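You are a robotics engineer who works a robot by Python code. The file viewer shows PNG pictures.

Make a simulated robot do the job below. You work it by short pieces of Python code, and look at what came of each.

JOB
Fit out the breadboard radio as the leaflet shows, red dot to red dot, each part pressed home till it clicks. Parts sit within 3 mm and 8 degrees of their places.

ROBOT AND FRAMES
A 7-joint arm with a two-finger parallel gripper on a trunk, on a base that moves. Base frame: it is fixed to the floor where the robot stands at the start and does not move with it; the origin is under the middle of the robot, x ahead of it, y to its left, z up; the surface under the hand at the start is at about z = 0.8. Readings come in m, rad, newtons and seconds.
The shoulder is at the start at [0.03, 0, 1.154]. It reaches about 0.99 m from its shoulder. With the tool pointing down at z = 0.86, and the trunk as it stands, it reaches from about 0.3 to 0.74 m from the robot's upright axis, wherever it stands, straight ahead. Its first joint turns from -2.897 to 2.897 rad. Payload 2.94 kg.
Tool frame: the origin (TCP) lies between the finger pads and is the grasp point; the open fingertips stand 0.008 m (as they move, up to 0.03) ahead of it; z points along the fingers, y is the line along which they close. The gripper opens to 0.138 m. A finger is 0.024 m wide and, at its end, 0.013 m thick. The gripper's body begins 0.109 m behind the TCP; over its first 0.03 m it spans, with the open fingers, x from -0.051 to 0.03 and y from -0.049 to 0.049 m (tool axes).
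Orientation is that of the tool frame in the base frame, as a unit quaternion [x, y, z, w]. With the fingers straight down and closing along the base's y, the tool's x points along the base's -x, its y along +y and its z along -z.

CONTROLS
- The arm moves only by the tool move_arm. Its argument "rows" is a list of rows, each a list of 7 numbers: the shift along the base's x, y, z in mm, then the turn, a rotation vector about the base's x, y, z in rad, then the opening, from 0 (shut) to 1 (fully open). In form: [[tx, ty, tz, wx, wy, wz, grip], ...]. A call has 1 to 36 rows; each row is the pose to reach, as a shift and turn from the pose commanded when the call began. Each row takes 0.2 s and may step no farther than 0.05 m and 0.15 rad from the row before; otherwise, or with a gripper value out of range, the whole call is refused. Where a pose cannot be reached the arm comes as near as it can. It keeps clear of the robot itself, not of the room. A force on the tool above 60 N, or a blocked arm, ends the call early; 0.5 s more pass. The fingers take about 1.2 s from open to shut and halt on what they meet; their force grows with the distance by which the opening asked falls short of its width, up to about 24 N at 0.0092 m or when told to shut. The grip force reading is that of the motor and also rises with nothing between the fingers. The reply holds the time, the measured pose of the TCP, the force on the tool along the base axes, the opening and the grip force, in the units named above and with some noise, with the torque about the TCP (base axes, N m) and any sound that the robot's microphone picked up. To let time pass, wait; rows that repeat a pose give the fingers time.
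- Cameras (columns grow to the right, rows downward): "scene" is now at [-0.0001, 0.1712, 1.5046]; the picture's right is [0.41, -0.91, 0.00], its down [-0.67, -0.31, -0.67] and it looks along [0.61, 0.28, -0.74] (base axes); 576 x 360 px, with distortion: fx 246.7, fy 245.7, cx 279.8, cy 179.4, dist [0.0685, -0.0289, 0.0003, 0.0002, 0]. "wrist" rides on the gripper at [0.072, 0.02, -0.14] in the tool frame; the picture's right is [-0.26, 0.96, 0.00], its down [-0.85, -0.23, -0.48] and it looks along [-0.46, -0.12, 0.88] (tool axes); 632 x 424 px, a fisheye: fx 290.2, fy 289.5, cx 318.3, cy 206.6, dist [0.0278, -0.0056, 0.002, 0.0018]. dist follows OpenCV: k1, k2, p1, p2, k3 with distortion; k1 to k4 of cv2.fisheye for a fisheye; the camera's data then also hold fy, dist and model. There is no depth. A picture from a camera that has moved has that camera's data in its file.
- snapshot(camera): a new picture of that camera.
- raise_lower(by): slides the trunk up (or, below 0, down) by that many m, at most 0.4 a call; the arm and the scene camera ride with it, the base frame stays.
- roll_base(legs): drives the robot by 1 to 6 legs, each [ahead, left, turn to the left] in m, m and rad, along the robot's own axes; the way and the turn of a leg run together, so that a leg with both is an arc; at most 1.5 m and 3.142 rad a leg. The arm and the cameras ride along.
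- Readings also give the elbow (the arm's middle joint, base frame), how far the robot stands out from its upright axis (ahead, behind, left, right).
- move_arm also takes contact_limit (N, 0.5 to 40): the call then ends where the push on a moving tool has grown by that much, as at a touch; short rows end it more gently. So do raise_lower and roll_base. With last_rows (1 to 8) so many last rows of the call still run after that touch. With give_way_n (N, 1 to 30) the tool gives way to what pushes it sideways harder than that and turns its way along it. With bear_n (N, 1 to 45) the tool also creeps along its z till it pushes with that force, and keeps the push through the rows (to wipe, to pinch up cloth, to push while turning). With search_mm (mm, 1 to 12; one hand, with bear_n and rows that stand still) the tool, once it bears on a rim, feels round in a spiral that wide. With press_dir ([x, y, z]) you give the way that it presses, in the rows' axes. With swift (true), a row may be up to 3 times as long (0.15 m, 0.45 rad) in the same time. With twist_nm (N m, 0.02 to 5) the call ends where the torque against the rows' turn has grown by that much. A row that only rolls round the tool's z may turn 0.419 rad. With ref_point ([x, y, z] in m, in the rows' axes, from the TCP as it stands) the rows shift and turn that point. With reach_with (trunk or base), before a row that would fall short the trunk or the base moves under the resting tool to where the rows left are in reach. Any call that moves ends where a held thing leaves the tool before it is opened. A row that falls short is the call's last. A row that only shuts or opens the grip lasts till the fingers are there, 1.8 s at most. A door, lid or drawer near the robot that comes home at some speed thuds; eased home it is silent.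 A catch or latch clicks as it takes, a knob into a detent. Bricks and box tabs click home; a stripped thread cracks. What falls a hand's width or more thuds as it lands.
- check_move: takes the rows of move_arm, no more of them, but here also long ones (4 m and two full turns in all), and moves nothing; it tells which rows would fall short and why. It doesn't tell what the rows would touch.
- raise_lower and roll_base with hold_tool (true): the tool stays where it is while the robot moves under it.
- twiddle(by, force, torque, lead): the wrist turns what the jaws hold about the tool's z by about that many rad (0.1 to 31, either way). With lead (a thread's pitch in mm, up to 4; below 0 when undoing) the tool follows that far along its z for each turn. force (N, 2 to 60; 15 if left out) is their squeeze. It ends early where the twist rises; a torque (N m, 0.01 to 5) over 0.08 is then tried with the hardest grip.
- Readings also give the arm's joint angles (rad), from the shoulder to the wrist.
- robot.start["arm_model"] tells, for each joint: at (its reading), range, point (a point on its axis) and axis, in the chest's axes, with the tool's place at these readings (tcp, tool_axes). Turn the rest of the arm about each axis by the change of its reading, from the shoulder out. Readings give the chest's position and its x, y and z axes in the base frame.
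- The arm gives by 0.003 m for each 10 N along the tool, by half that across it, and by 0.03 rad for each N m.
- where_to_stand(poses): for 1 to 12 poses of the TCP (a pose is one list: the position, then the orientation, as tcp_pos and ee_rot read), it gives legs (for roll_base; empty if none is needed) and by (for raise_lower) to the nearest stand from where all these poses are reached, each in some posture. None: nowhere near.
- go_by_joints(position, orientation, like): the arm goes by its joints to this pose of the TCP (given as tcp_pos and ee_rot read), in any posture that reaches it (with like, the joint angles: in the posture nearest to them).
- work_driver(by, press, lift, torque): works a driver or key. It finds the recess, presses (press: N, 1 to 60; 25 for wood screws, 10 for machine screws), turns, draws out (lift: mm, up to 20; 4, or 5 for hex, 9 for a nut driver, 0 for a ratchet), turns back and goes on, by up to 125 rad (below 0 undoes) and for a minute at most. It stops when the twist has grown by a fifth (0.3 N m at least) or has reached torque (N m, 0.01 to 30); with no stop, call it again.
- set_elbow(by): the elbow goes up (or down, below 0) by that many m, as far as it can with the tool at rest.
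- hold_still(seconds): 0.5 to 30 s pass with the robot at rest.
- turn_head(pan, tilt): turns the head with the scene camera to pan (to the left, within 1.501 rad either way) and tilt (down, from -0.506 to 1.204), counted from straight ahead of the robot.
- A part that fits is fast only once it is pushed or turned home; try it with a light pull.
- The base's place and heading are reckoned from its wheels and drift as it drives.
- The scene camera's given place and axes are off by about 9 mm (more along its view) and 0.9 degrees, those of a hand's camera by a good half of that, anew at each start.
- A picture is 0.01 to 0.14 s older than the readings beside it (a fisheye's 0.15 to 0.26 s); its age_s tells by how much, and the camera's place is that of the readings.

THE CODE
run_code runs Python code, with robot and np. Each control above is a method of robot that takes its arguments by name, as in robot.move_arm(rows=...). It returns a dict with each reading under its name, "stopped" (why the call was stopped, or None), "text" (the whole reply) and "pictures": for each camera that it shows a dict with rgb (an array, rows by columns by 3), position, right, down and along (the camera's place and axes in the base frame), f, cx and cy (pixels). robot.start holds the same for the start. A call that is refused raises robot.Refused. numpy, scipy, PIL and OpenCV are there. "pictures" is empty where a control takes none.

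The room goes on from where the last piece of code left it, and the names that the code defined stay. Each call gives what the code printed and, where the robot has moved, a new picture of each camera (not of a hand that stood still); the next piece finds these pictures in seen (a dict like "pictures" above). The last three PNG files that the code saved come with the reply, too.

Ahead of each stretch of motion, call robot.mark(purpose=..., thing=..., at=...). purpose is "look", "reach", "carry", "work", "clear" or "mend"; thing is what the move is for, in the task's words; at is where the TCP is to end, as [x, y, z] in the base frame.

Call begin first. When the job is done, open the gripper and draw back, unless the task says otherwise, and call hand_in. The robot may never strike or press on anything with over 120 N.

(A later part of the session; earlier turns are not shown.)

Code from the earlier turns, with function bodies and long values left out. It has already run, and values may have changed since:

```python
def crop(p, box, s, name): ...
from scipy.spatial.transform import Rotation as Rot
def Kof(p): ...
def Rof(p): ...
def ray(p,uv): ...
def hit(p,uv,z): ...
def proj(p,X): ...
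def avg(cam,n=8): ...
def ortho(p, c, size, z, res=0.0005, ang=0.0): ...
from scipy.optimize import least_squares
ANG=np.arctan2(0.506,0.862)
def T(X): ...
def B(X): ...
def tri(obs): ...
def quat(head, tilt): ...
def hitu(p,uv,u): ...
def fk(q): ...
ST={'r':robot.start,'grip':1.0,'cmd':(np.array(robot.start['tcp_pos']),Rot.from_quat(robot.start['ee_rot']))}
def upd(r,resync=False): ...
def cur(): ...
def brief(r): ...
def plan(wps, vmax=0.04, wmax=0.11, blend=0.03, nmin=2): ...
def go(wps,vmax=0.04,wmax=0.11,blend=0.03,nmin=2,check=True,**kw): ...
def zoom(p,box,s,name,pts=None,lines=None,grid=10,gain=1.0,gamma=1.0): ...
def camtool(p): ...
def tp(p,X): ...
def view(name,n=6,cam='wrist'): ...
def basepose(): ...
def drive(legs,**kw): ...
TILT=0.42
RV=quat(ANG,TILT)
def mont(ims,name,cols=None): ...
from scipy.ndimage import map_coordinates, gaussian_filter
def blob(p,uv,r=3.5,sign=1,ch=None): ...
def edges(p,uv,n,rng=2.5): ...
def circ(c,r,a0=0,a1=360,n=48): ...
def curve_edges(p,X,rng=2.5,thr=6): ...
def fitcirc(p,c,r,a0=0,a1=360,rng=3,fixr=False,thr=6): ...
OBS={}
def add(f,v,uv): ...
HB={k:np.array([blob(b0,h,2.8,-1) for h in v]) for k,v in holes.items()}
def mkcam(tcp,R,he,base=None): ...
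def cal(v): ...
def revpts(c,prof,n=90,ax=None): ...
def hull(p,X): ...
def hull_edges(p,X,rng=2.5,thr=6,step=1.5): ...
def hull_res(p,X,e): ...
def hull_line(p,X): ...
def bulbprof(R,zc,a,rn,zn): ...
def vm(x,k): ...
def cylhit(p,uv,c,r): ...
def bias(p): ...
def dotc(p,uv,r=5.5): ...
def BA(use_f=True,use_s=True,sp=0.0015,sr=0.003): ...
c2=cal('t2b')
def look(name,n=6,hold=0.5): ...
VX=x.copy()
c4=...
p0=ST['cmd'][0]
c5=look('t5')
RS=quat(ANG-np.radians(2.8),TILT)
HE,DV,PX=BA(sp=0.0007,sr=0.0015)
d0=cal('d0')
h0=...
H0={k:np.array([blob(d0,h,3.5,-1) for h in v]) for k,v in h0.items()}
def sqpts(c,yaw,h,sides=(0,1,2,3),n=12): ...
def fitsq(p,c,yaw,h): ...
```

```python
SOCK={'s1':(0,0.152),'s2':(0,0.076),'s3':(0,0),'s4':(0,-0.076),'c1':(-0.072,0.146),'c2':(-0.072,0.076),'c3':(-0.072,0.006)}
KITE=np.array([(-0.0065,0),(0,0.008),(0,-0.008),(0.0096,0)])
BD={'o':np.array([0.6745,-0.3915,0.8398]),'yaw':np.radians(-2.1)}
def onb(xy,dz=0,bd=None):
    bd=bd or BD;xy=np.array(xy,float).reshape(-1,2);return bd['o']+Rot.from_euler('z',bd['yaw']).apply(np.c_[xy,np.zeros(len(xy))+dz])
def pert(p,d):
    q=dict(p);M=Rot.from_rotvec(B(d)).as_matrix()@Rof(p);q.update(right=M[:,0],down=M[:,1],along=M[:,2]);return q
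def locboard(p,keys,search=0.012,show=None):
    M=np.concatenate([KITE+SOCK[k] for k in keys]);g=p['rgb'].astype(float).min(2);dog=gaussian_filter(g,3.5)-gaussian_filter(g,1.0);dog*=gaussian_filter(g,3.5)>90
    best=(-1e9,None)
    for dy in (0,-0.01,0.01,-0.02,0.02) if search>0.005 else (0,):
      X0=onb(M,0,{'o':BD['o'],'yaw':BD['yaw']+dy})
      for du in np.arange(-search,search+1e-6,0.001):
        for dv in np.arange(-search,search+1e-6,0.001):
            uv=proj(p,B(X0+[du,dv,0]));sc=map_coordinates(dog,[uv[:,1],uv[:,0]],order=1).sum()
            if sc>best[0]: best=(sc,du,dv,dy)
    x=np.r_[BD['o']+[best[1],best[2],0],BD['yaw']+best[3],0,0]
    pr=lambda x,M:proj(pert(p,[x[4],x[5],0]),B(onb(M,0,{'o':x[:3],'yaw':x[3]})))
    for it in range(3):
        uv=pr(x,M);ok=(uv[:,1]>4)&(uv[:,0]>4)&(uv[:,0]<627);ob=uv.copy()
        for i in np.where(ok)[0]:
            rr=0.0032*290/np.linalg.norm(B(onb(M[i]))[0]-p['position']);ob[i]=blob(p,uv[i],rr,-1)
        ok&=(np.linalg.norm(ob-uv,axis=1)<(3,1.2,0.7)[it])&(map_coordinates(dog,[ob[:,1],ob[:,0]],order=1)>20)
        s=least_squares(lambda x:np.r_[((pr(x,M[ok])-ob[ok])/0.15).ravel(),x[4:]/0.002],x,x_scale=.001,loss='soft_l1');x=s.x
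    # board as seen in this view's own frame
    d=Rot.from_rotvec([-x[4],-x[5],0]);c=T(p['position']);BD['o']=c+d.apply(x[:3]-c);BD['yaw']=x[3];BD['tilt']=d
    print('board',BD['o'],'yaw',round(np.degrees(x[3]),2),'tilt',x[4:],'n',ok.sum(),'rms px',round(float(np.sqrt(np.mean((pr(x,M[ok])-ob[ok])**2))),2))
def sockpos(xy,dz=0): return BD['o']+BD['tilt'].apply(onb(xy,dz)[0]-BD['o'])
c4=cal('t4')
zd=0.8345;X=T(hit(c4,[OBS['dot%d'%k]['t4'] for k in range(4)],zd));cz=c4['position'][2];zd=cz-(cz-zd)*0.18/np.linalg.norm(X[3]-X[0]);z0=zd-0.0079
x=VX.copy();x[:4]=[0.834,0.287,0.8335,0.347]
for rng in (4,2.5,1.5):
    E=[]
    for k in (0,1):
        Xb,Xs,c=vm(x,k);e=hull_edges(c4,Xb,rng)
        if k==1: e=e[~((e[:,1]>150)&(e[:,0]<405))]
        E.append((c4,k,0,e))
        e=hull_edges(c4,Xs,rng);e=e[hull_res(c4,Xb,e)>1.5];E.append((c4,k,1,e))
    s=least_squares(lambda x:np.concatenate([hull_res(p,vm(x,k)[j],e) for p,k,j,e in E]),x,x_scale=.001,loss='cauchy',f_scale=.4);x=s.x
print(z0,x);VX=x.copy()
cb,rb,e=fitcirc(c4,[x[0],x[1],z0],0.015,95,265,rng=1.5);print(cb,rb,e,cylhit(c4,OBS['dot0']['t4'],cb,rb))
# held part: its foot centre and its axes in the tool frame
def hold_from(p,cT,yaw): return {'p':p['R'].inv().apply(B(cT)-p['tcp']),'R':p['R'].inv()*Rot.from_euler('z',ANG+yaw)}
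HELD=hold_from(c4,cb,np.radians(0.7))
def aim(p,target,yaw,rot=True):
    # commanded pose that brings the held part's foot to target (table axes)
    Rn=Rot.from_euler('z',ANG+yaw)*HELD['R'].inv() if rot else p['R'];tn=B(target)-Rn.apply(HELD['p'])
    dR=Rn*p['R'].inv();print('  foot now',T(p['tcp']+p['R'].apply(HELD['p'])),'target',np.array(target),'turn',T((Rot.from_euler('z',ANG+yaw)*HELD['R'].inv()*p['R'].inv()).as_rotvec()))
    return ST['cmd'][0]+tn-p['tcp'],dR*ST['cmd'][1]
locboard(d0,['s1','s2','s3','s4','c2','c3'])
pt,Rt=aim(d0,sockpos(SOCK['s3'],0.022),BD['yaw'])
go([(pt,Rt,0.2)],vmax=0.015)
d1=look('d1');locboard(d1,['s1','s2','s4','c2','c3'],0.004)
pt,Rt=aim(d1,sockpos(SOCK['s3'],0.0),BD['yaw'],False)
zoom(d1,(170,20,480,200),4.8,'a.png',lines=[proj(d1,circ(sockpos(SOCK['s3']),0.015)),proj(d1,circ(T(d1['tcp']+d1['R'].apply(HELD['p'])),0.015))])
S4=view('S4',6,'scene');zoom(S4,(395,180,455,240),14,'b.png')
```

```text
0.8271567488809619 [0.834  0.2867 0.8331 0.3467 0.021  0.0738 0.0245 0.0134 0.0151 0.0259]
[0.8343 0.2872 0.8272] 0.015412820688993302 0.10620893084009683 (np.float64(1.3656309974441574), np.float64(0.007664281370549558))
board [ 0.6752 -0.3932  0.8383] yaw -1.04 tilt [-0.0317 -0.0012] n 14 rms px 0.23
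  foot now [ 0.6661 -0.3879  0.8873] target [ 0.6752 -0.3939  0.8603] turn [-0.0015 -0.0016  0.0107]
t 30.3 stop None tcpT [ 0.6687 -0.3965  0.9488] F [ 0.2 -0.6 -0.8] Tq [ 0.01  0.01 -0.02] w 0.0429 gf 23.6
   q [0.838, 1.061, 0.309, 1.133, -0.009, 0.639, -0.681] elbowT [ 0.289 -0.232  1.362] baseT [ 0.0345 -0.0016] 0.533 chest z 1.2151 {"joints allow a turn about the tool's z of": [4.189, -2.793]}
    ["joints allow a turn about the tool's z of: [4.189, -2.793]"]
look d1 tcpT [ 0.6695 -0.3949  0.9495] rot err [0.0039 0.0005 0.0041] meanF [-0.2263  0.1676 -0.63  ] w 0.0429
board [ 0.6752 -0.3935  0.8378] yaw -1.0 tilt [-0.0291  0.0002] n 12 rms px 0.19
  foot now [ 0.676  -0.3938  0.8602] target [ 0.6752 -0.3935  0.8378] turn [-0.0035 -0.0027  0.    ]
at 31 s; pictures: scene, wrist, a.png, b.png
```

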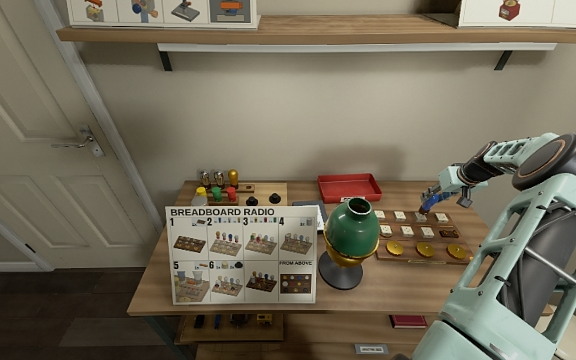

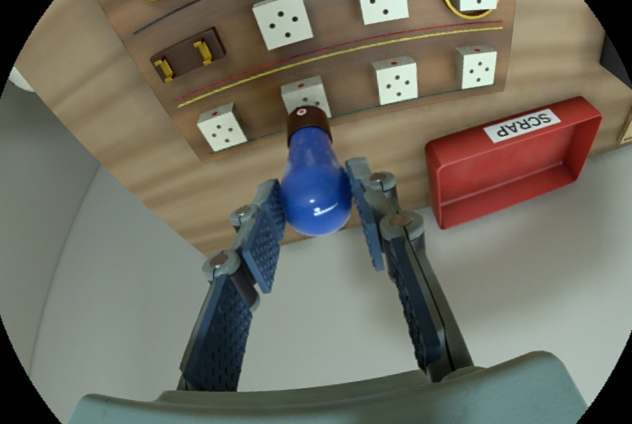

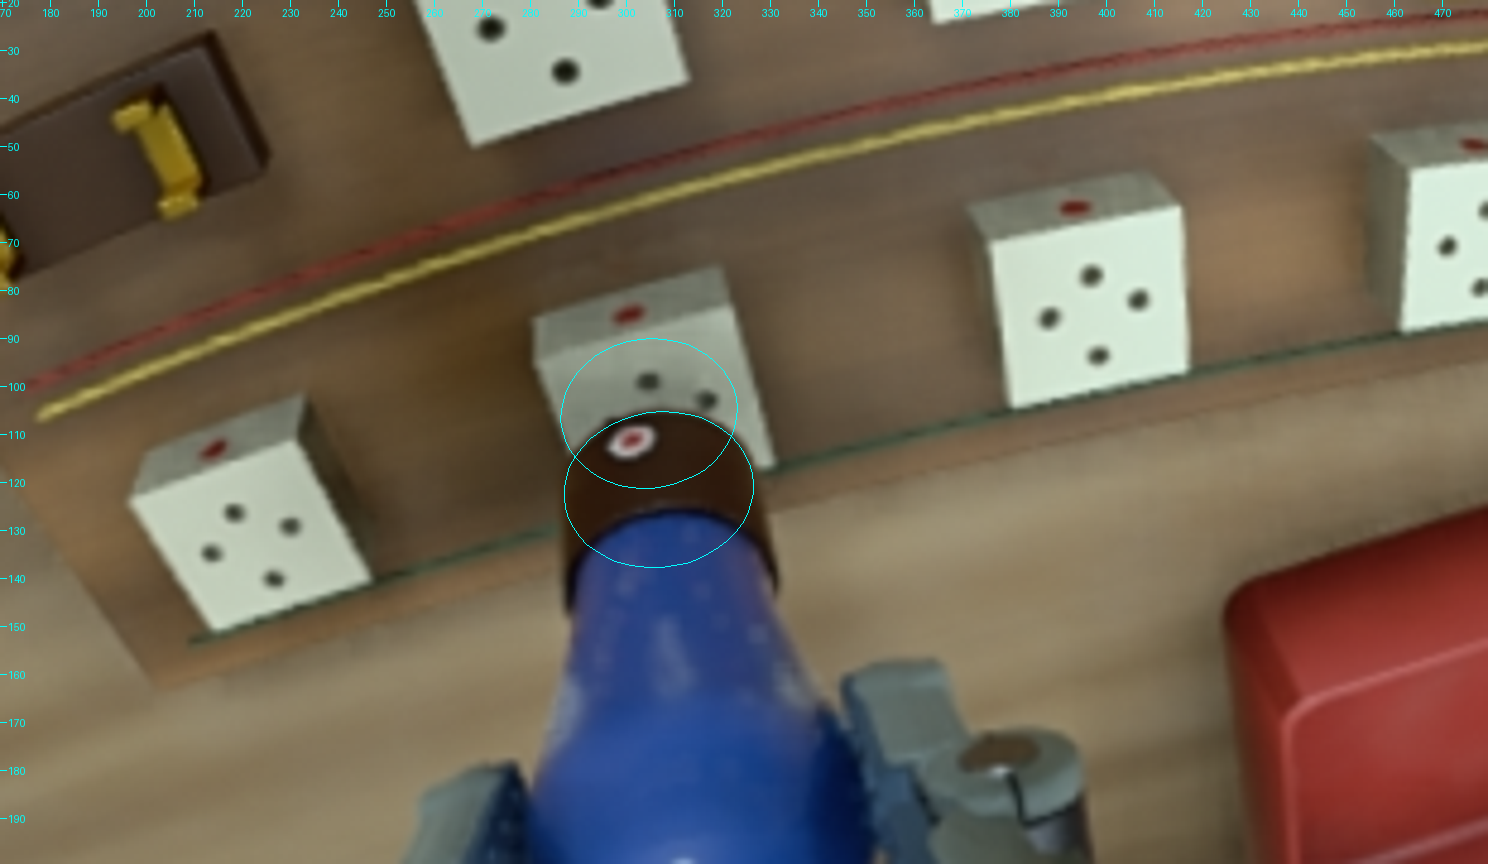

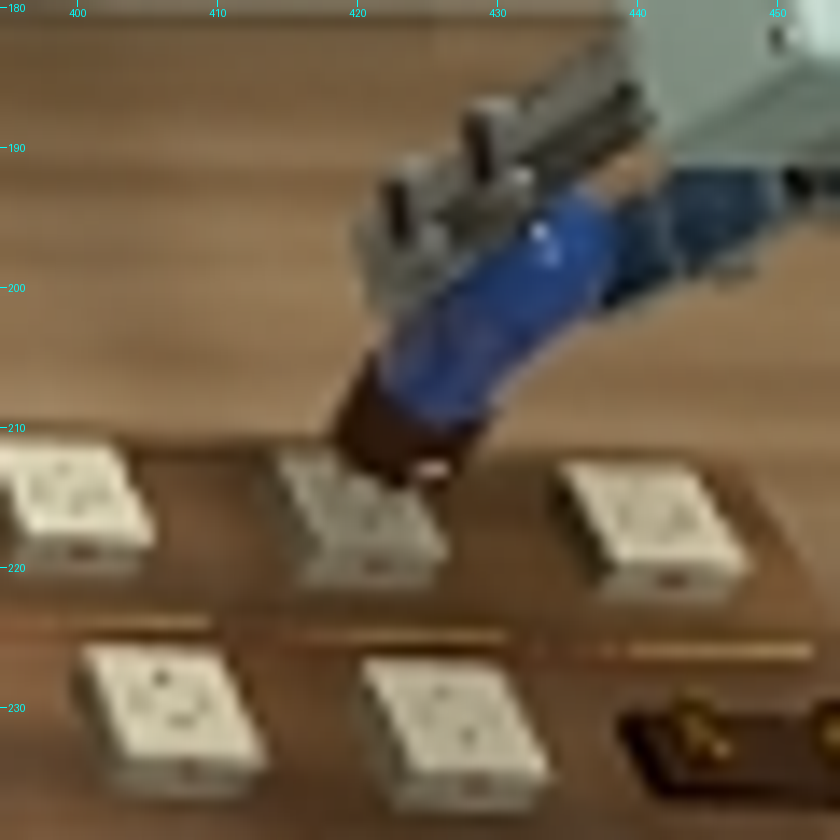

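```python
cb0=cal('b0')
HB['c1']=np.array([blob(cb0,h,2.8,-1) for h in [(372.8,6.3),(382.2,6.3),(371,15),(382,17.2)]])
H1={k:np.array([blob(d1,h,4,-1) for h in v]) for k,v in {'s4':[(218.3,126.3),(230,129),(213.5,134.7),(226.7,140.2)],'s2':[(396.8,77),(406.7,82),(388,85.8),(398.4,93.6)]}.items()}
for p,H in ((cb0,HB),(d0,H0)):
    C={k:T(hit(p,v,0.84)).mean(0) for k,v in H.items() if len(v)==4}
    d=C['s1']-C['s4'];yaw=np.arctan2(-d[0],d[1]);sc=0.228/np.linalg.norm(d);o=C['s4']+d/3
    print(np.degrees(yaw),sc,{k:(Rot.from_euler('z',-yaw).apply(v-o)[:2]*sc*1000).round(1).tolist() for k,v in C.items()})
SOCK.update({'c1':(-0.072,0.143),'c2':(-0.072,0.073),'c3':(-0.072,0.003)})
for p in (d0,d1):
    BD['yaw']=np.radians(-2.1);BD['o']=np.array([0.6745,-0.3915,0.8398]);locboard(p,['s1','s2','s4','c2','c3'],0.004)
pt,Rt=aim(d1,sockpos(SOCK['s3'],0.0),BD['yaw'],False)
zoom(d1,(170,0,500,200),4.5,'a.png',pts=proj(d1,B([sockpos(q) for k in SOCK for q in KITE+SOCK[k]])),lines=[proj(d1,circ(sockpos(SOCK['s3']),0.015)),proj(d1,circ(T(d1['tcp']+d1['R'].apply(HELD['p'])),0.015))])
```

```text
-2.394149123970858 1.0081872799813554 {'s4': [-0.0, -76.0], 's3': [0.0, -0.2], 's2': [0.0, 75.9], 's1': [-0.0, 152.0], 'c3': [-71.9, 2.6], 'c2': [-71.9, 72.7], 'c1': [-71.9, 147.8]}
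-2.084027536692164 1.0008947378726252 {'s4': [0.0, -76.0], 's2': [0.1, 76.0], 's1': [0.0, 152.0], 'c3': [-71.6, 2.9]}
board [ 0.6745 -0.3914  0.8397] yaw -2.06 tilt [-0.0008 -0.0091] n 18 rms px 0.08
board [ 0.6745 -0.3916  0.8392] yaw -1.97 tilt [-0.0009 -0.0088] n 17 rms px 0.09
  foot now [ 0.676  -0.3938  0.8602] target [ 0.6745 -0.3916  0.8392] turn [-0.0035 -0.0027 -0.017 ]
at 31 s; pictures: a.png
```

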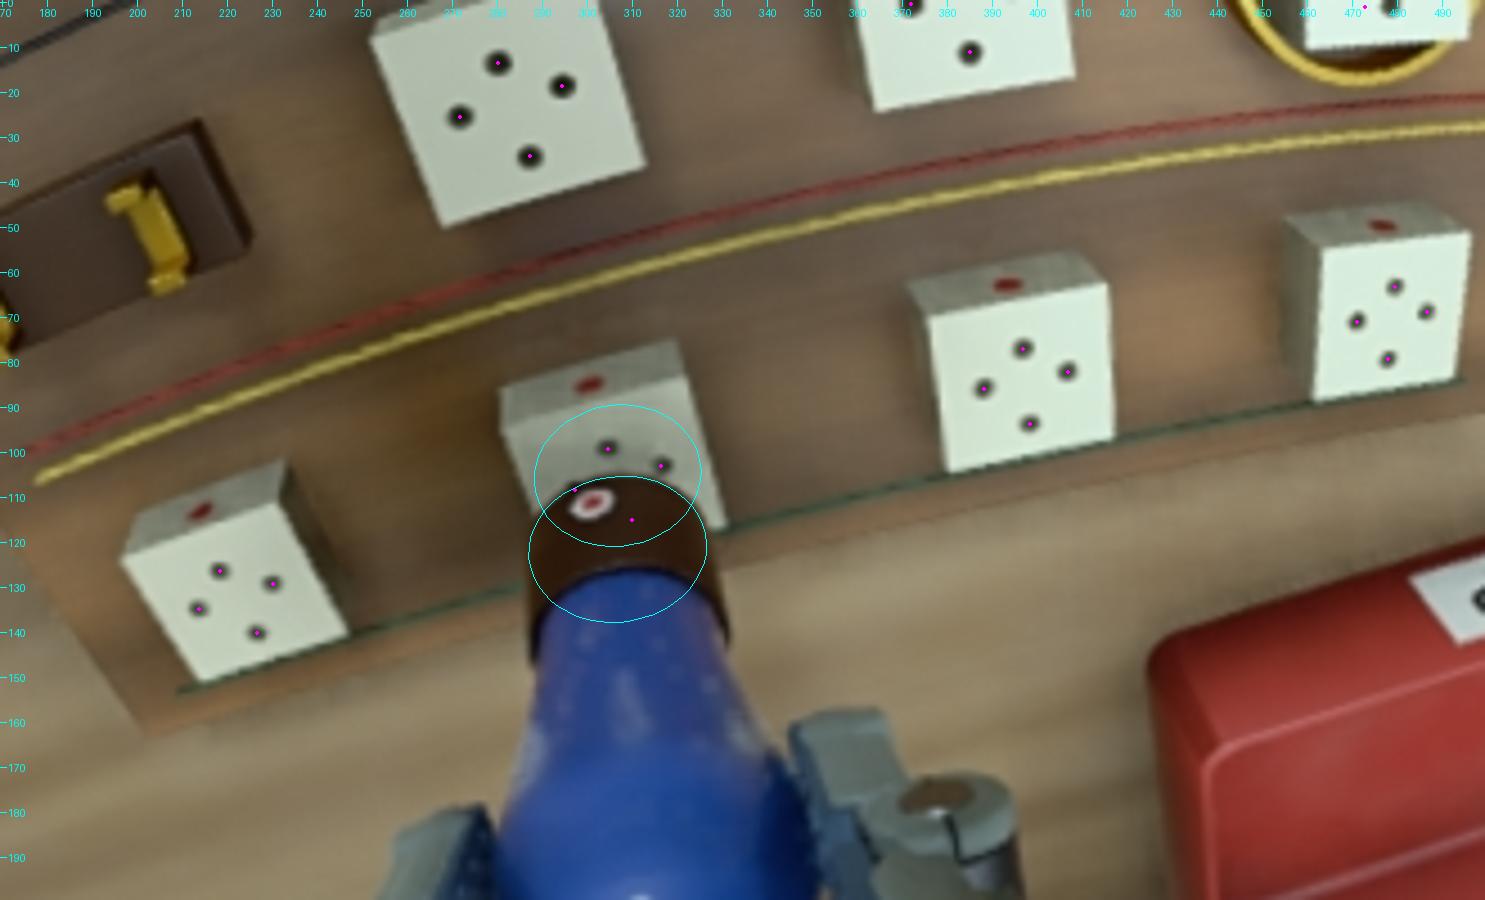

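```python
SOCK['c1']=(-0.072,0.148)
pt,Rt=aim(d1,sockpos(SOCK['s3'],0.0),BD['yaw'],True)
go([(pt+[0,0,0.0155],Rt,0.2)],vmax=0.005,contact_limit=3)
d2=look('d2');locboard(d2,['s1','s2','s4','c2','c3'],0.003)
pt,Rt=aim(d2,sockpos(SOCK['s3'],0.0),BD['yaw'],False)
print('dot shift',dotc(d2,OBS['dot0']['t4'],7)-OBS['dot0']['t4'],'correction',T(pt-ST['cmd'][0]))
```

```text
foot now [ 0.676  -0.3938  0.8602] target [ 0.6745 -0.3916  0.8392] turn [-0.0035 -0.0027 -0.017 ]
t 32.2 stop None tcpT [ 0.6664 -0.395   0.944 ] F [0.8 1.2 1.7] Tq [ 0.01 -0.1   0.  ] w 0.0429 gf 24.3
   q [0.834, 1.052, 0.3, 1.166, -0.009, 0.6, -0.667] elbowT [ 0.292 -0.233  1.364] baseT [ 0.0345 -0.0016] 0.533 chest z 1.2152 {"joints allow a turn about the tool's z of": [4.189, -2.793]}
    ["joints allow a turn about the tool's z of: [4.189, -2.793]"]
look d2 tcpT [ 0.6667 -0.3935  0.9446] rot err [-0.0018  0.0002  0.0035] meanF [0.7544 0.021  1.67  ] w 0.0429
board [ 0.6741 -0.3917  0.8398] yaw -2.15 tilt [-0.0009 -0.0104] n 18 rms px 0.08
  foot now [ 0.6734 -0.3933  0.8553] target [ 0.6741 -0.3917  0.8398] turn [ 0.0057  0.0002 -0.0025]
dot shift [0.102 0.024] correction [ 0.0007  0.0017 -0.0155]
at 33 s; pictures: scene, wrist
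```

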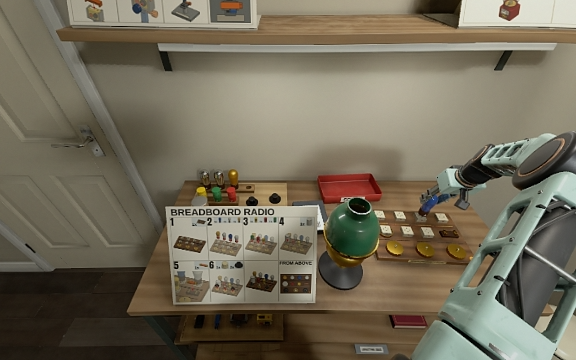

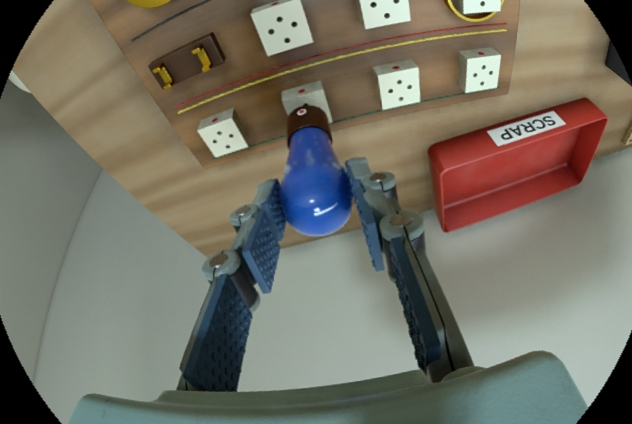

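```python
go([(pt+[0,0,0.0163],Rt,0.2)],vmax=0.003,contact_limit=3)
d3=look('d3');locboard(d3,['s1','s2','s4','c2','c3'],0.003)
pt,Rt=aim(d3,sockpos(SOCK['s3'],0.0),BD['yaw'],False)
print('dot shift',dotc(d3,OBS['dot0']['t4'],7)-OBS['dot0']['t4'],'correction',T(pt-ST['cmd'][0]))
mont([zoom(p,(270,65,345,145),9,None,gamma=.8) for p in (d2,d3)],'a.png')
```

```text
t 33.5 stop None tcpT [ 0.6674 -0.3933  0.9446] F [-0.1 -1.1 -0.6] Tq [0.02 0.03 0.01] w 0.0429 gf 24.3
   q [0.829, 1.049, 0.295, 1.171, -0.01, 0.6, -0.661] elbowT [ 0.293 -0.234  1.364] baseT [ 0.0345 -0.0016] 0.533 chest z 1.2151 {"joints allow a turn about the tool's z of": [4.189, -2.793]}
    ["joints allow a turn about the tool's z of: [4.189, -2.793]"]
look d3 tcpT [ 0.6671 -0.3912  0.9445] rot err [-0.0015  0.0042  0.0053] meanF [ 0.2008 -0.0135 -0.2   ] w 0.0429
board [ 0.6745 -0.3915  0.8397] yaw -2.03 tilt [-0.0006 -0.0093] n 18 rms px 0.09
  foot now [ 0.6734 -0.3911  0.8552] target [ 0.6745 -0.3915  0.8397] turn [ 0.0055 -0.0037 -0.0022]
dot shift [0.1832 0.0589] correction [ 0.001  -0.0004 -0.0156]
at 34 s; pictures: scene, wrist, a.png
```

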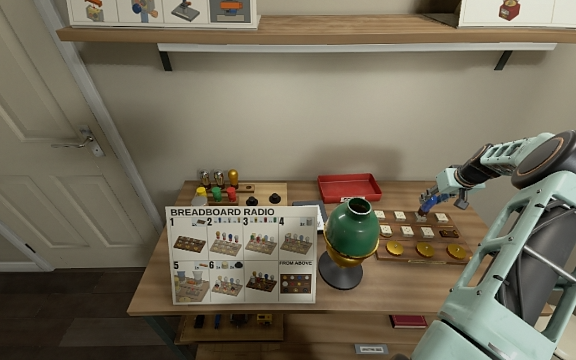

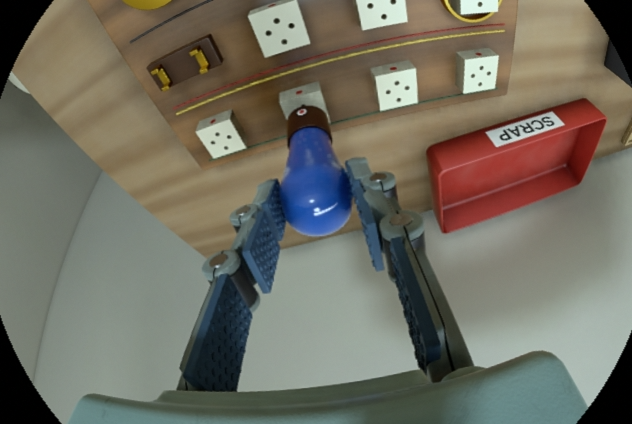

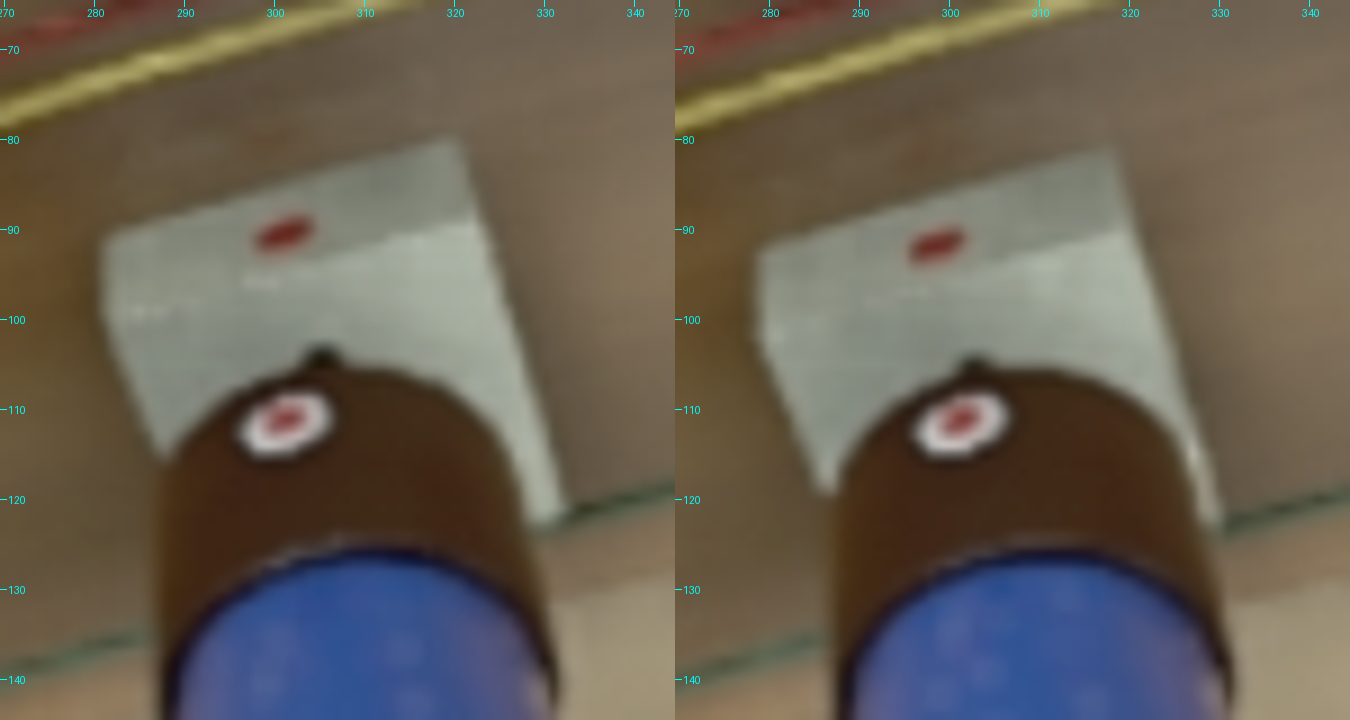

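```python
go([(pt+[0,0,0.0145],Rt,0.2),(pt+[0,0,0.004],Rt,0.2)],vmax=0.002,blend=0.001,contact_limit=5)
d4=look('d4');locboard(d4,['s1','s2','s4','c2','c3'],0.003)
pt2,_=aim(d4,sockpos(SOCK['s3'],0.0),BD['yaw'],False)
print('dot shift',dotc(d4,OBS['dot0']['t4'],7)-OBS['dot0']['t4'],'correction',T(pt2-ST['cmd'][0]))
mont([zoom(p,(270,65,345,145),9,None,gamma=.8) for p in (d3,d4)],'a.png')
```

```text
t 36.0 stop None tcpT [ 0.669  -0.3941  0.933 ] F [-1.9  0.2  0.4] Tq [-0.01  0.08  0.  ] w 0.0429 gf 23.9
   q [0.831, 1.072, 0.298, 1.161, -0.009, 0.585, -0.668] elbowT [ 0.295 -0.235  1.359] baseT [ 0.0345 -0.0016] 0.533 chest z 1.2151 {"joints allow a turn about the tool's z of": [4.189, -2.793]}
    ["joints allow a turn about the tool's z of: [4.189, -2.793]"]
look d4 tcpT [ 0.6681 -0.3912  0.933 ] rot err [0.0013 0.0002 0.0049] meanF [-0.6655  0.3675  0.03  ] w 0.0429
board [ 0.674  -0.3907  0.839 ] yaw -2.07 tilt [-0.0021 -0.0114] n 18 rms px 0.07
  foot now [ 0.6748 -0.3908  0.8438] target [ 0.674  -0.3907  0.839 ] turn [ 0.0027  0.0003 -0.0024]
dot shift [-0.3875 -0.9605] correction [-0.0009  0.0001 -0.0047]
at 37 s; pictures: scene, wrist, a.png
```

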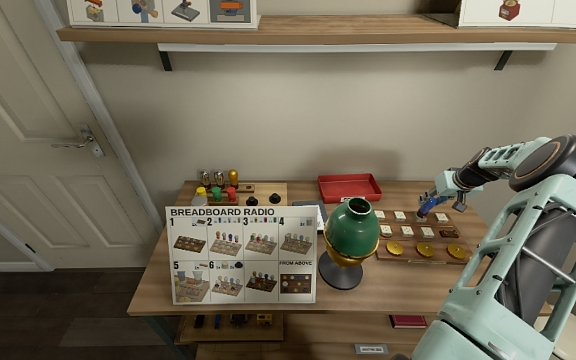

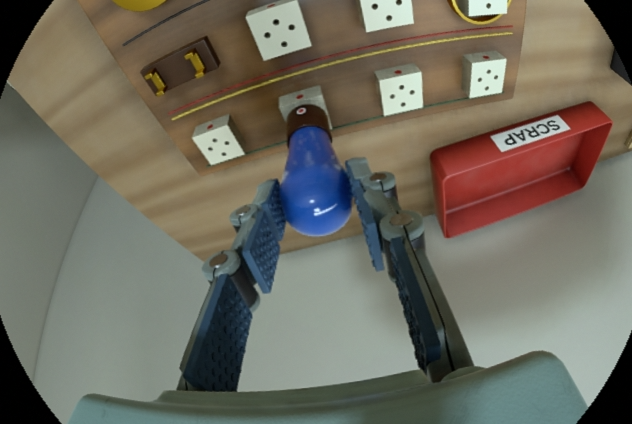

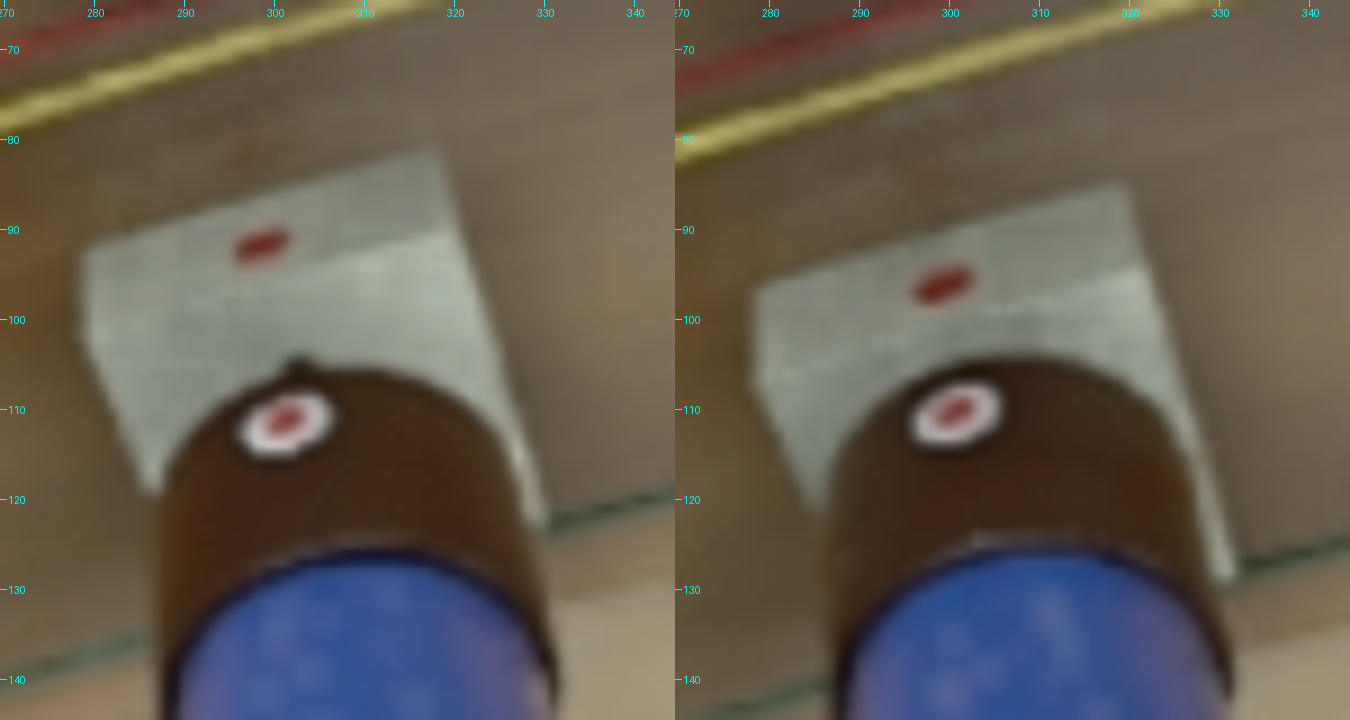

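```python
robot.mark(purpose="work",thing="blue valve",at=list(map(float,pt2)))
r=go([(pt2+B([0.0005,0,-0.007]),Rt,0.2)],vmax=0.0015,contact_limit=18)
d5=look('d5');locboard(d5,['s1','s2','s4','c2','c3'],0.003)
pt3,_=aim(d5,sockpos(SOCK['s3'],0.0),BD['yaw'],False)
print('dot shift',dotc(d5,OBS['dot0']['t4'],7)-OBS['dot0']['t4'],'correction',T(pt3-ST['cmd'][0]));print(ST['r']['text'])
mont([zoom(p,(270,65,345,145),9,None,gamma=.8) for p in (d4,d5)],'a.png')
```

```text
t 38.9 stop None tcpT [ 0.6674 -0.3943  0.93  ] F [-3.7  1.6 13.6] Tq [0.04 0.01 0.02] w 0.0429 gf 23.8
   q [0.838, 1.077, 0.304, 1.171, -0.007, 0.564, -0.677] elbowT [ 0.292 -0.238  1.352] baseT [ 0.0345 -0.0016] 0.533 chest z 1.2145 {"joints allow a turn about the tool's z of": [4.189, -2.793], 'heard': 'snap'}
    ["joints allow a turn about the tool's z of: [4.189, -2.793]", 'heard: snap']
look d5 tcpT [ 0.6676 -0.3911  0.929 ] rot err [-0.0016 -0.0083  0.0035] meanF [-3.471  2.107 13.44 ] w 0.0429
board [ 0.6746 -0.3911  0.8383] yaw -2.12 tilt [-0.0024 -0.0131] n 18 rms px 0.07
  foot now [ 0.6751 -0.391   0.8398] target [ 0.6746 -0.3911  0.8383] turn [ 0.0055  0.0088 -0.0021]
dot shift [-0.471  -1.0429] correction [-0.0005 -0.     -0.0016]
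time_s: 39.4
tcp_pos: [0.7752, -0.0022, 0.93]
ee_rot: [-0.234, 0.948, 0.049, 0.211]
contact_force: [-4.5, 0.5, 13.1]
mean force: [-4.06, 0.06, 13.44]
torque: [0.03, 0.02, 0.03]
gripper_width: 0.0429
gripper_force: 23.8
joint angles: [0.838, 1.077, 0.305, 1.173, -0.007, 0.564, -0.677]
elbow: [0.3717, -0.0573, 1.3524]
trunk travel left (down, up): [-0.434, 0.02]
robot x, y, heading: [0.0306, 0.0161, 0.533]
stands out: [0.659, 0.283, 0.283, 0.444]
chest position: [0.0235, 0.0161, 1.2145]
chest axes: [[0.8596, 0.511, 0.0018], [-0.511, 0.8596, -0.0011], [-0.0021, 0.0, 1.0]]
head pan, tilt: [0.0, 0.723]
at 39 s; pictures: scene, wrist, a.png
```

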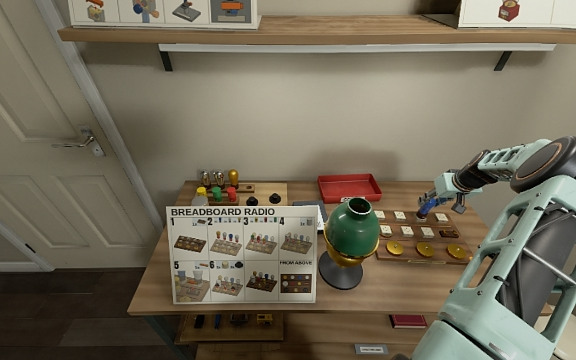

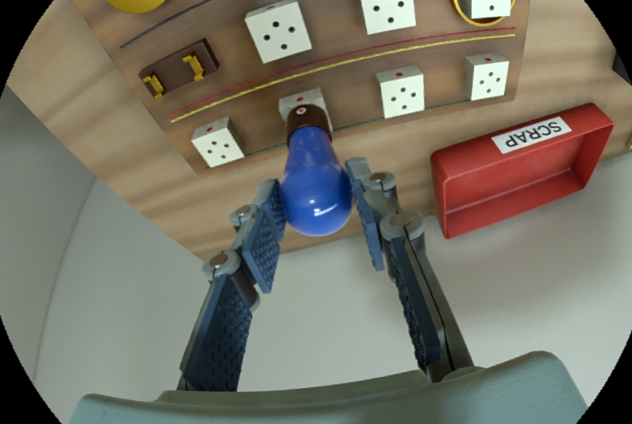

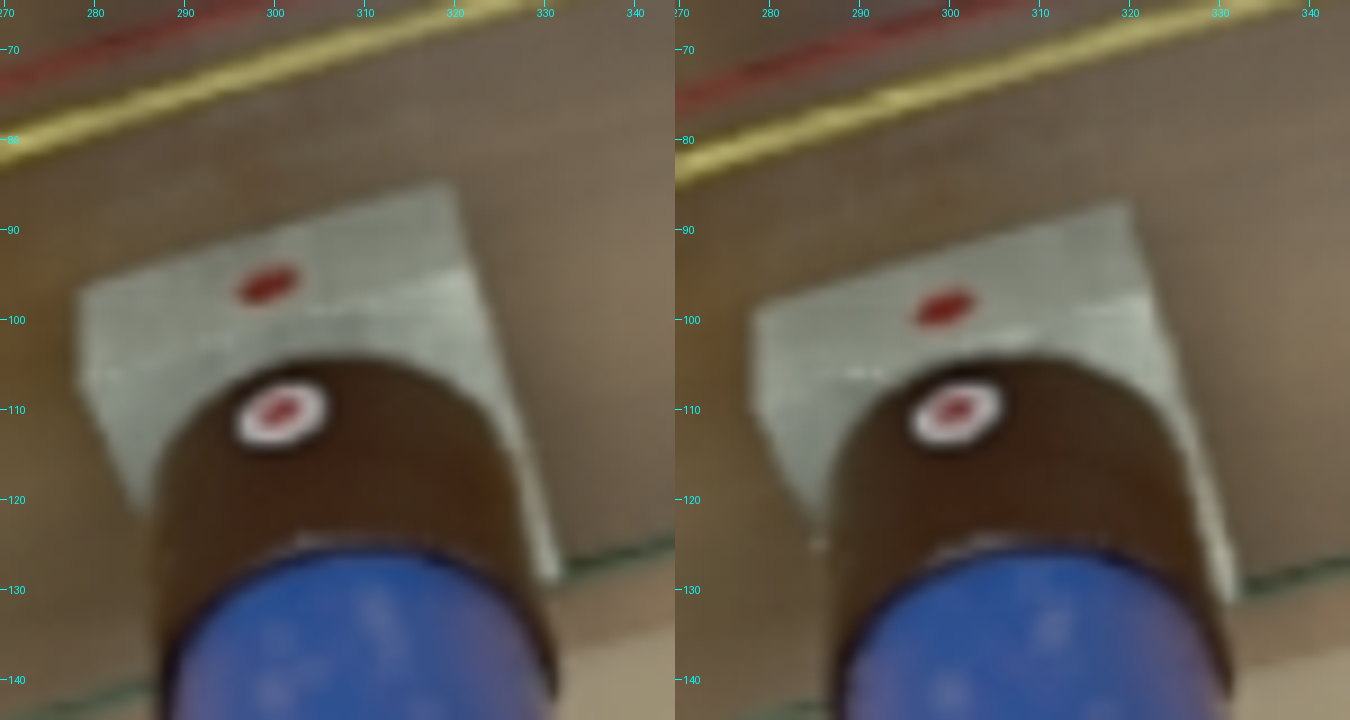

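```python
r=go([(ST['cmd'][0]+B([-0.0005,0,0.0112]),Rt,0.2)],vmax=0.003)
d6=look('d6');locboard(d6,['s1','s2','s4','c2','c3'],0.003)
pt3,_=aim(d6,sockpos(SOCK['s3'],0.0),BD['yaw'],False)
print('dot shift',dotc(d6,OBS['dot0']['t4'],7)-OBS['dot0']['t4'])
```

```text
t 40.6 stop None tcpT [ 0.6672 -0.3942  0.9301] F [-2.   0.1 -3.3] Tq [-0.14  0.05 -0.01] w 0.0429 gf 23.8
   q [0.833, 1.07, 0.297, 1.175, -0.01, 0.572, -0.67] elbowT [ 0.292 -0.234  1.354] baseT [ 0.0345 -0.0016] 0.533 chest z 1.2143 {"joints allow a turn about the tool's z of": [4.189, -2.793]}
    ["joints allow a turn about the tool's z of: [4.189, -2.793]"]
look d6 tcpT [ 0.6663 -0.3912  0.929 ] rot err [-0.0031  0.0018  0.0045] meanF [-2.0658  0.8068 -4.26  ] w 0.0429
board [ 0.6736 -0.3914  0.8382] yaw -2.08 tilt [-0.0008 -0.0104] n 19 rms px 0.09
  foot now [ 0.6729 -0.3912  0.8398] target [ 0.6736 -0.3914  0.8382] turn [ 0.0071 -0.0014 -0.0023]
dot shift [-0.2308 -0.0023]
at 41 s; pictures: scene, wrist
```

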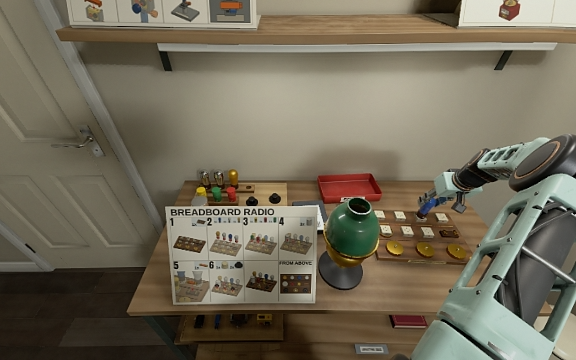

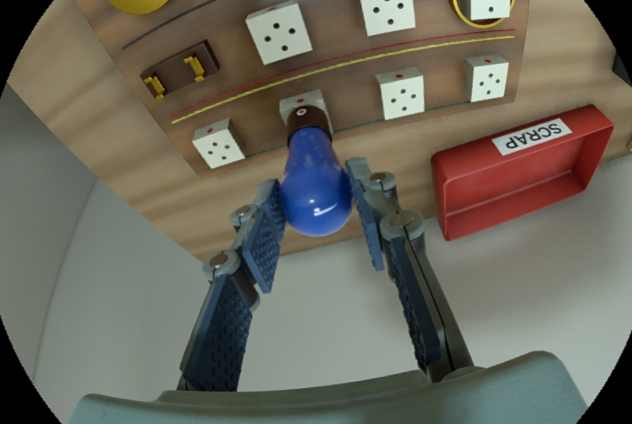

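```python
HE_old=HE.copy();HE=HE+np.array([0.00135,0,0.0006,0,-0.009,0]);DV={}
for v in ('d0','d1','d3','d6'):
    locboard(cal(v),['s1','s2','s4','c2','c3'],0.003)
for v in ('t2b','t4','t5'):
    p=cal(v);ks=[k for k in range(4) if v in OBS['dot%d'%k]]
    zd=0.8345;X=T(hit(p,[OBS['dot%d'%k][v] for k in ks],zd));cz=p['position'][2];zd=cz-(cz-zd)*0.06*(len(ks)-1)/np.linalg.norm(X[-1]-X[0])
    print(v,zd,T(hit(p,[OBS['dot1'][v]],zd)))
    if v=='t4':
        cb,rb,e=fitcirc(p,[0.834,0.287,zd-0.0079],0.0154,95,265,rng=2);HELD=hold_from(p,cb,np.radians(0.7));print(cb,rb)
p=cal('d6');aim(p,sockpos(SOCK['s3']),BD['yaw'])
def setgrip(g):
    r=upd(robot.move_arm(rows=[[0,0,0,0,0,0,g]]));ST['grip']=g;brief(r);return r
robot.mark(purpose="clear",thing="blue valve",at=list(map(float,ST['cmd'][0]+B([-0.015,0,0.08]))))
setgrip(0.36)
p0=ST['cmd'][0]
go([(p0+B([-0.02,0,0.06]),Rt,0.36),(p0+B([-0.01,0.01,0.10]),Rt,0.36),(B([0.77,0.02,1.03]),RV,0.36)],vmax=0.035)
robot.mark(purpose="reach",thing="amber valve",at=list(map(float,B([0.826,0.347,0.917]))))
drive([[0,0.22,0]])
e0=look('e0')
```

```text
board [ 0.6756 -0.3914  0.8398] yaw -2.06 tilt [-0.0006 -0.0018] n 18 rms px 0.07
board [ 0.6753 -0.3917  0.8392] yaw -1.98 tilt [-0.0006 -0.0017] n 17 rms px 0.08
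board [ 0.6753 -0.3915  0.8397] yaw -2.03 tilt [-0.0003 -0.0016] n 18 rms px 0.08
board [ 0.6743 -0.3914  0.8382] yaw -2.07 tilt [-0.0004 -0.0021] n 19 rms px 0.09
t2b 0.8341031625074945 [[0.8193 0.3468 0.8341]]
t4 0.8353489833158485 [[0.8186 0.3466 0.8353]]
[0.8351 0.2868 0.8274] 0.015410290046696976
t5 0.8372709990436977 [[0.8184 0.347  0.8373]]
  foot now [ 0.6736 -0.3913  0.8395] target [ 0.6743 -0.3914  0.8382] turn [ 0.0066 -0.0013 -0.0017]
t 42.5 stop None tcpT [ 0.6672 -0.3943  0.9308] F [ 0.2  0.9 -0.2] Tq [-0.01  0.01 -0.01] w 0.0499 gf 0.1
   q [0.829, 1.072, 0.295, 1.169, -0.01, 0.576, -0.668] elbowT [ 0.293 -0.236  1.358] baseT [ 0.0345 -0.0016] 0.533 chest z 1.2144 {'mean force': [-0.11, 0.03, -0.37], "joints allow a turn about the tool's z of": [4.189, -2.793]}
    ['mean force: [-0.11, 0.03, -0.37]', "joints allow a turn about the tool's z of: [4.189, -2.793]"]
t 46.5 stop None tcpT [0.7697 0.0209 1.0315] F [-0.8  0.2  0.2] Tq [-0.01 -0.   -0.04] w 0.0499 gf 0.1
   q [0.007, 0.813, 0.056, 1.318, -0.094, 0.597, 0.099] elbowT [0.345 0.002 1.436] baseT [ 0.0345 -0.0016] 0.533 chest z 1.2144 {"joints allow a turn about the tool's z of": [3.491, -3.665]}
    ["joints allow a turn about the tool's z of: [3.491, -3.665]"]
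t 49.1 stop None tcpT [0.7707 0.2405 1.0307] F [0.1 0.8 0.2] Tq [0.01 0.   0.04] w 0.0499 gf 0.0
   q [0.014, 0.813, 0.063, 1.319, -0.093, 0.595, 0.086] elbowT [0.346 0.225 1.435] baseT [0.03   0.2224] 0.533 chest z 1.214 {}
look e0 tcpT [0.7718 0.2445 1.0312] rot err [-0.0004  0.002   0.0027] meanF [-0.2563 -0.2786  0.04  ] w 0.0499
at 50 s; pictures: scene, wrist
```

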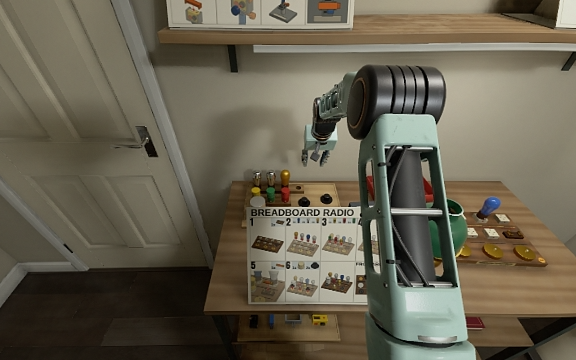

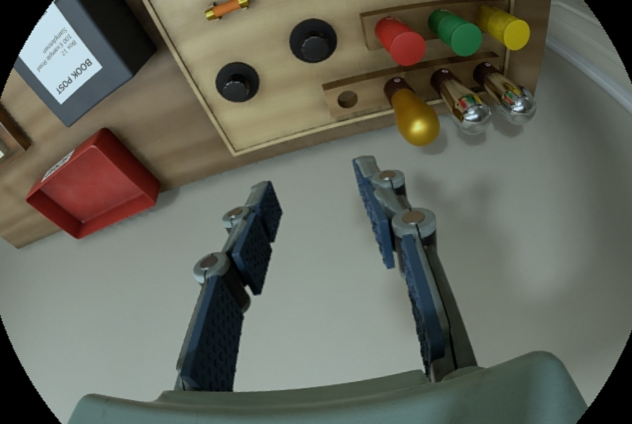

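```python
c4=cal('t4');c2=cal('t2b');c5=cal('t5')
def zscale(p,uvs,L,z):
    X=hit(p,uvs,z);cz=p['position'][2];return cz-(cz-z)*L/np.linalg.norm(X[-1]-X[0])
zc=zscale(c4,[OBS[k]['t4'] for k in ('red','yel')],0.12,0.88);print('coil top z',zc,zscale(c2,[OBS[k]['t2b'] for k in ('red','yel')],0.12,0.88))
TM={}
for k in range(4): TM['dot%d'%k]=(T(hit(c4,[OBS['dot%d'%k]['t4']],0.8353))[0],None)
for k,z,r in (('red',zc,.017),('green',zc,.017),('yel',zc,.017),('k1',0.8115,.026),('k2',0.8115,.026)):
    c,rr,e=fitcirc(c4,T(hit(c4,[OBS[k]['t4']],z))[0],r);TM[k]=(c,rr)
print(TM)
TC=np.array([0.79,0.36,0.84]);TR={'x':np.zeros(4)}
def ontray(X,x=None):
    x=TR['x'] if x is None else x;return TC+x[:3]+Rot.from_euler('z',x[3]).apply(np.array(X)-TC)
def loctray(p,keys,search=0.015):
    x=TR['x'].copy();cs=[k for k in keys if TM[k][1]]
    g=gaussian_filter(p['rgb'].astype(float),(1,1,0));gm=np.sqrt((np.gradient(g,axis=0)**2+np.gradient(g,axis=1)**2).sum(2));gm=np.minimum(gm,20)
    X0=T(np.concatenate([circ(ontray(TM[k][0]),TM[k][1],n=24) for k in cs]));best=(-1,)
    for du in np.arange(-search,search+1e-6,.001):
        for dv in np.arange(-search,search+1e-6,.001):
            uv=proj(p,B(X0+[du,dv,0]));sc=map_coordinates(gm,[uv[:,1],uv[:,0]],order=1).sum()
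            if sc>best[0]: best=(sc,du,dv)
    x[:2]+=best[1:]
    for ks in (cs,keys):
        ob=[];Xs=[];sg=[]
        for k in ks:
            c=ontray(TM[k][0],x);uv=proj(p,B(c))[0]
            if uv[1]<2 or uv[0]<8 or uv[0]>624: continue
            if TM[k][1]: cc,rr,e=fitcirc(p,c,TM[k][1],rng=2.5);uv=proj(p,B(cc))[0];sg.append(0.15 if k in('red','green','yel') else 0.5)
            else: uv=dotc(p,uv,0.0055*290/np.linalg.norm(B(c)-p['position']));sg.append(0.25)
            ob.append(uv);Xs.append(TM[k][0])
        ob=np.array(ob);sg=np.array(sg)[:,None]
        s=least_squares(lambda x:np.r_[((proj(p,B(ontray(Xs,x)))-ob)/sg).ravel(),x[2]/0.001,(x[3]-TR['x'][3])/0.02],x,x_scale=.001,loss='soft_l1');x=s.x
    TR['x']=x;print('tray shift',x,'n',len(ob),'res px',np.linalg.norm(proj(p,B(ontray(Xs,x)))-ob,axis=1).round(2))
loctray(e0,['red','green','yel','k1','k2','dot1','dot2','dot3'])
FOOT={k:np.array([0.8351,0.2868,0.8274])+TM['dot%d'%k][0]-TM['dot0'][0] for k in range(4)}
# as for the blue valve, a shade deeper
GOFF=T(c4['tcp'])-FOOT[0];print(GOFF)
GOFF=np.array([-0.0072,-0.0005,0.0890])
def vgrasp(p,k): return B(ontray(FOOT[k])+GOFF)+bias(p)
g=vgrasp(e0,1);RG=quat(ANG+TR['x'][3],TILT)
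wps=[(g-RG.apply([0,0,0.07]),RG,0.34),(g-RG.apply([0,0,0.028]),RG,0.34)]
print(robot.check_move(rows=plan(wps+[(g,RG,.34)]))['text'])
go(wps,vmax=0.025,blend=0.02)
e1=look('e1');loctray(e1,['red','green','yel','k1','k2','dot1','dot2','dot3'],0.004)
g=vgrasp(e1,1);print('to go',RG.inv().apply(g-ST['cmd'][0]))
```

```text
coil top z 0.8840114670886203 0.8832156338786684
{'dot0': (array([0.8195, 0.2865, 0.8353]), None), 'dot1': (array([0.8186, 0.3466, 0.8353]), None), 'dot2': (array([0.8179, 0.4066, 0.8353]), None), 'dot3': (array([0.8171, 0.4665, 0.8353]), None), 'red': (array([0.7602, 0.3457, 0.884 ]), np.float64(0.016881918245977658)), 'green': (array([0.7594, 0.4058, 0.884 ]), np.float64(0.016954508971871642)), 'yel': (array([0.7583, 0.4659, 0.884 ]), np.float64(0.01708543856120384)), 'k1': (array([0.7598, 0.2654, 0.8115]), np.float64(0.02612688758033182)), 'k2': (array([0.7805, 0.1697, 0.8115]), np.float64(0.02681166304830589))}
tray shift [0.0035 0.0014 0.0004 0.0005] n 8 res px [0.01 0.07 0.07 0.39 0.39 0.06 0.19 0.15]
[-0.0074 -0.0008  0.0895]
every row is in reach
t 51.7 stop None tcpT [0.8183 0.3462 0.9417] F [ 0.9 -0.2 -0.2] Tq [ 0.02 -0.   -0.02] w 0.0469 gf 0.1
   q [-0.183, 1.121, -0.007, 0.988, -0.115, 0.625, 0.264] elbowT [0.395 0.287 1.338] baseT [0.0301 0.2227] 0.533 chest z 1.2145 {"joints allow a turn about the tool's z of": [3.142, -3.665]}
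    ["joints allow a turn about the tool's z of: [3.142, -3.665]"]
look e1 tcpT [0.8182 0.3476 0.9424] rot err [ 0.0013 -0.0001  0.0036] meanF [ 0.3016 -0.5133  0.03  ] w 0.0469
tray shift [0.0036 0.0006 0.0003 0.0001] n 8 res px [0.04 0.12 0.16 0.38 0.12 0.1  0.21 0.16]
to go [-0.0008 -0.0006  0.0285]
at 52 s; pictures: scene, wrist
```

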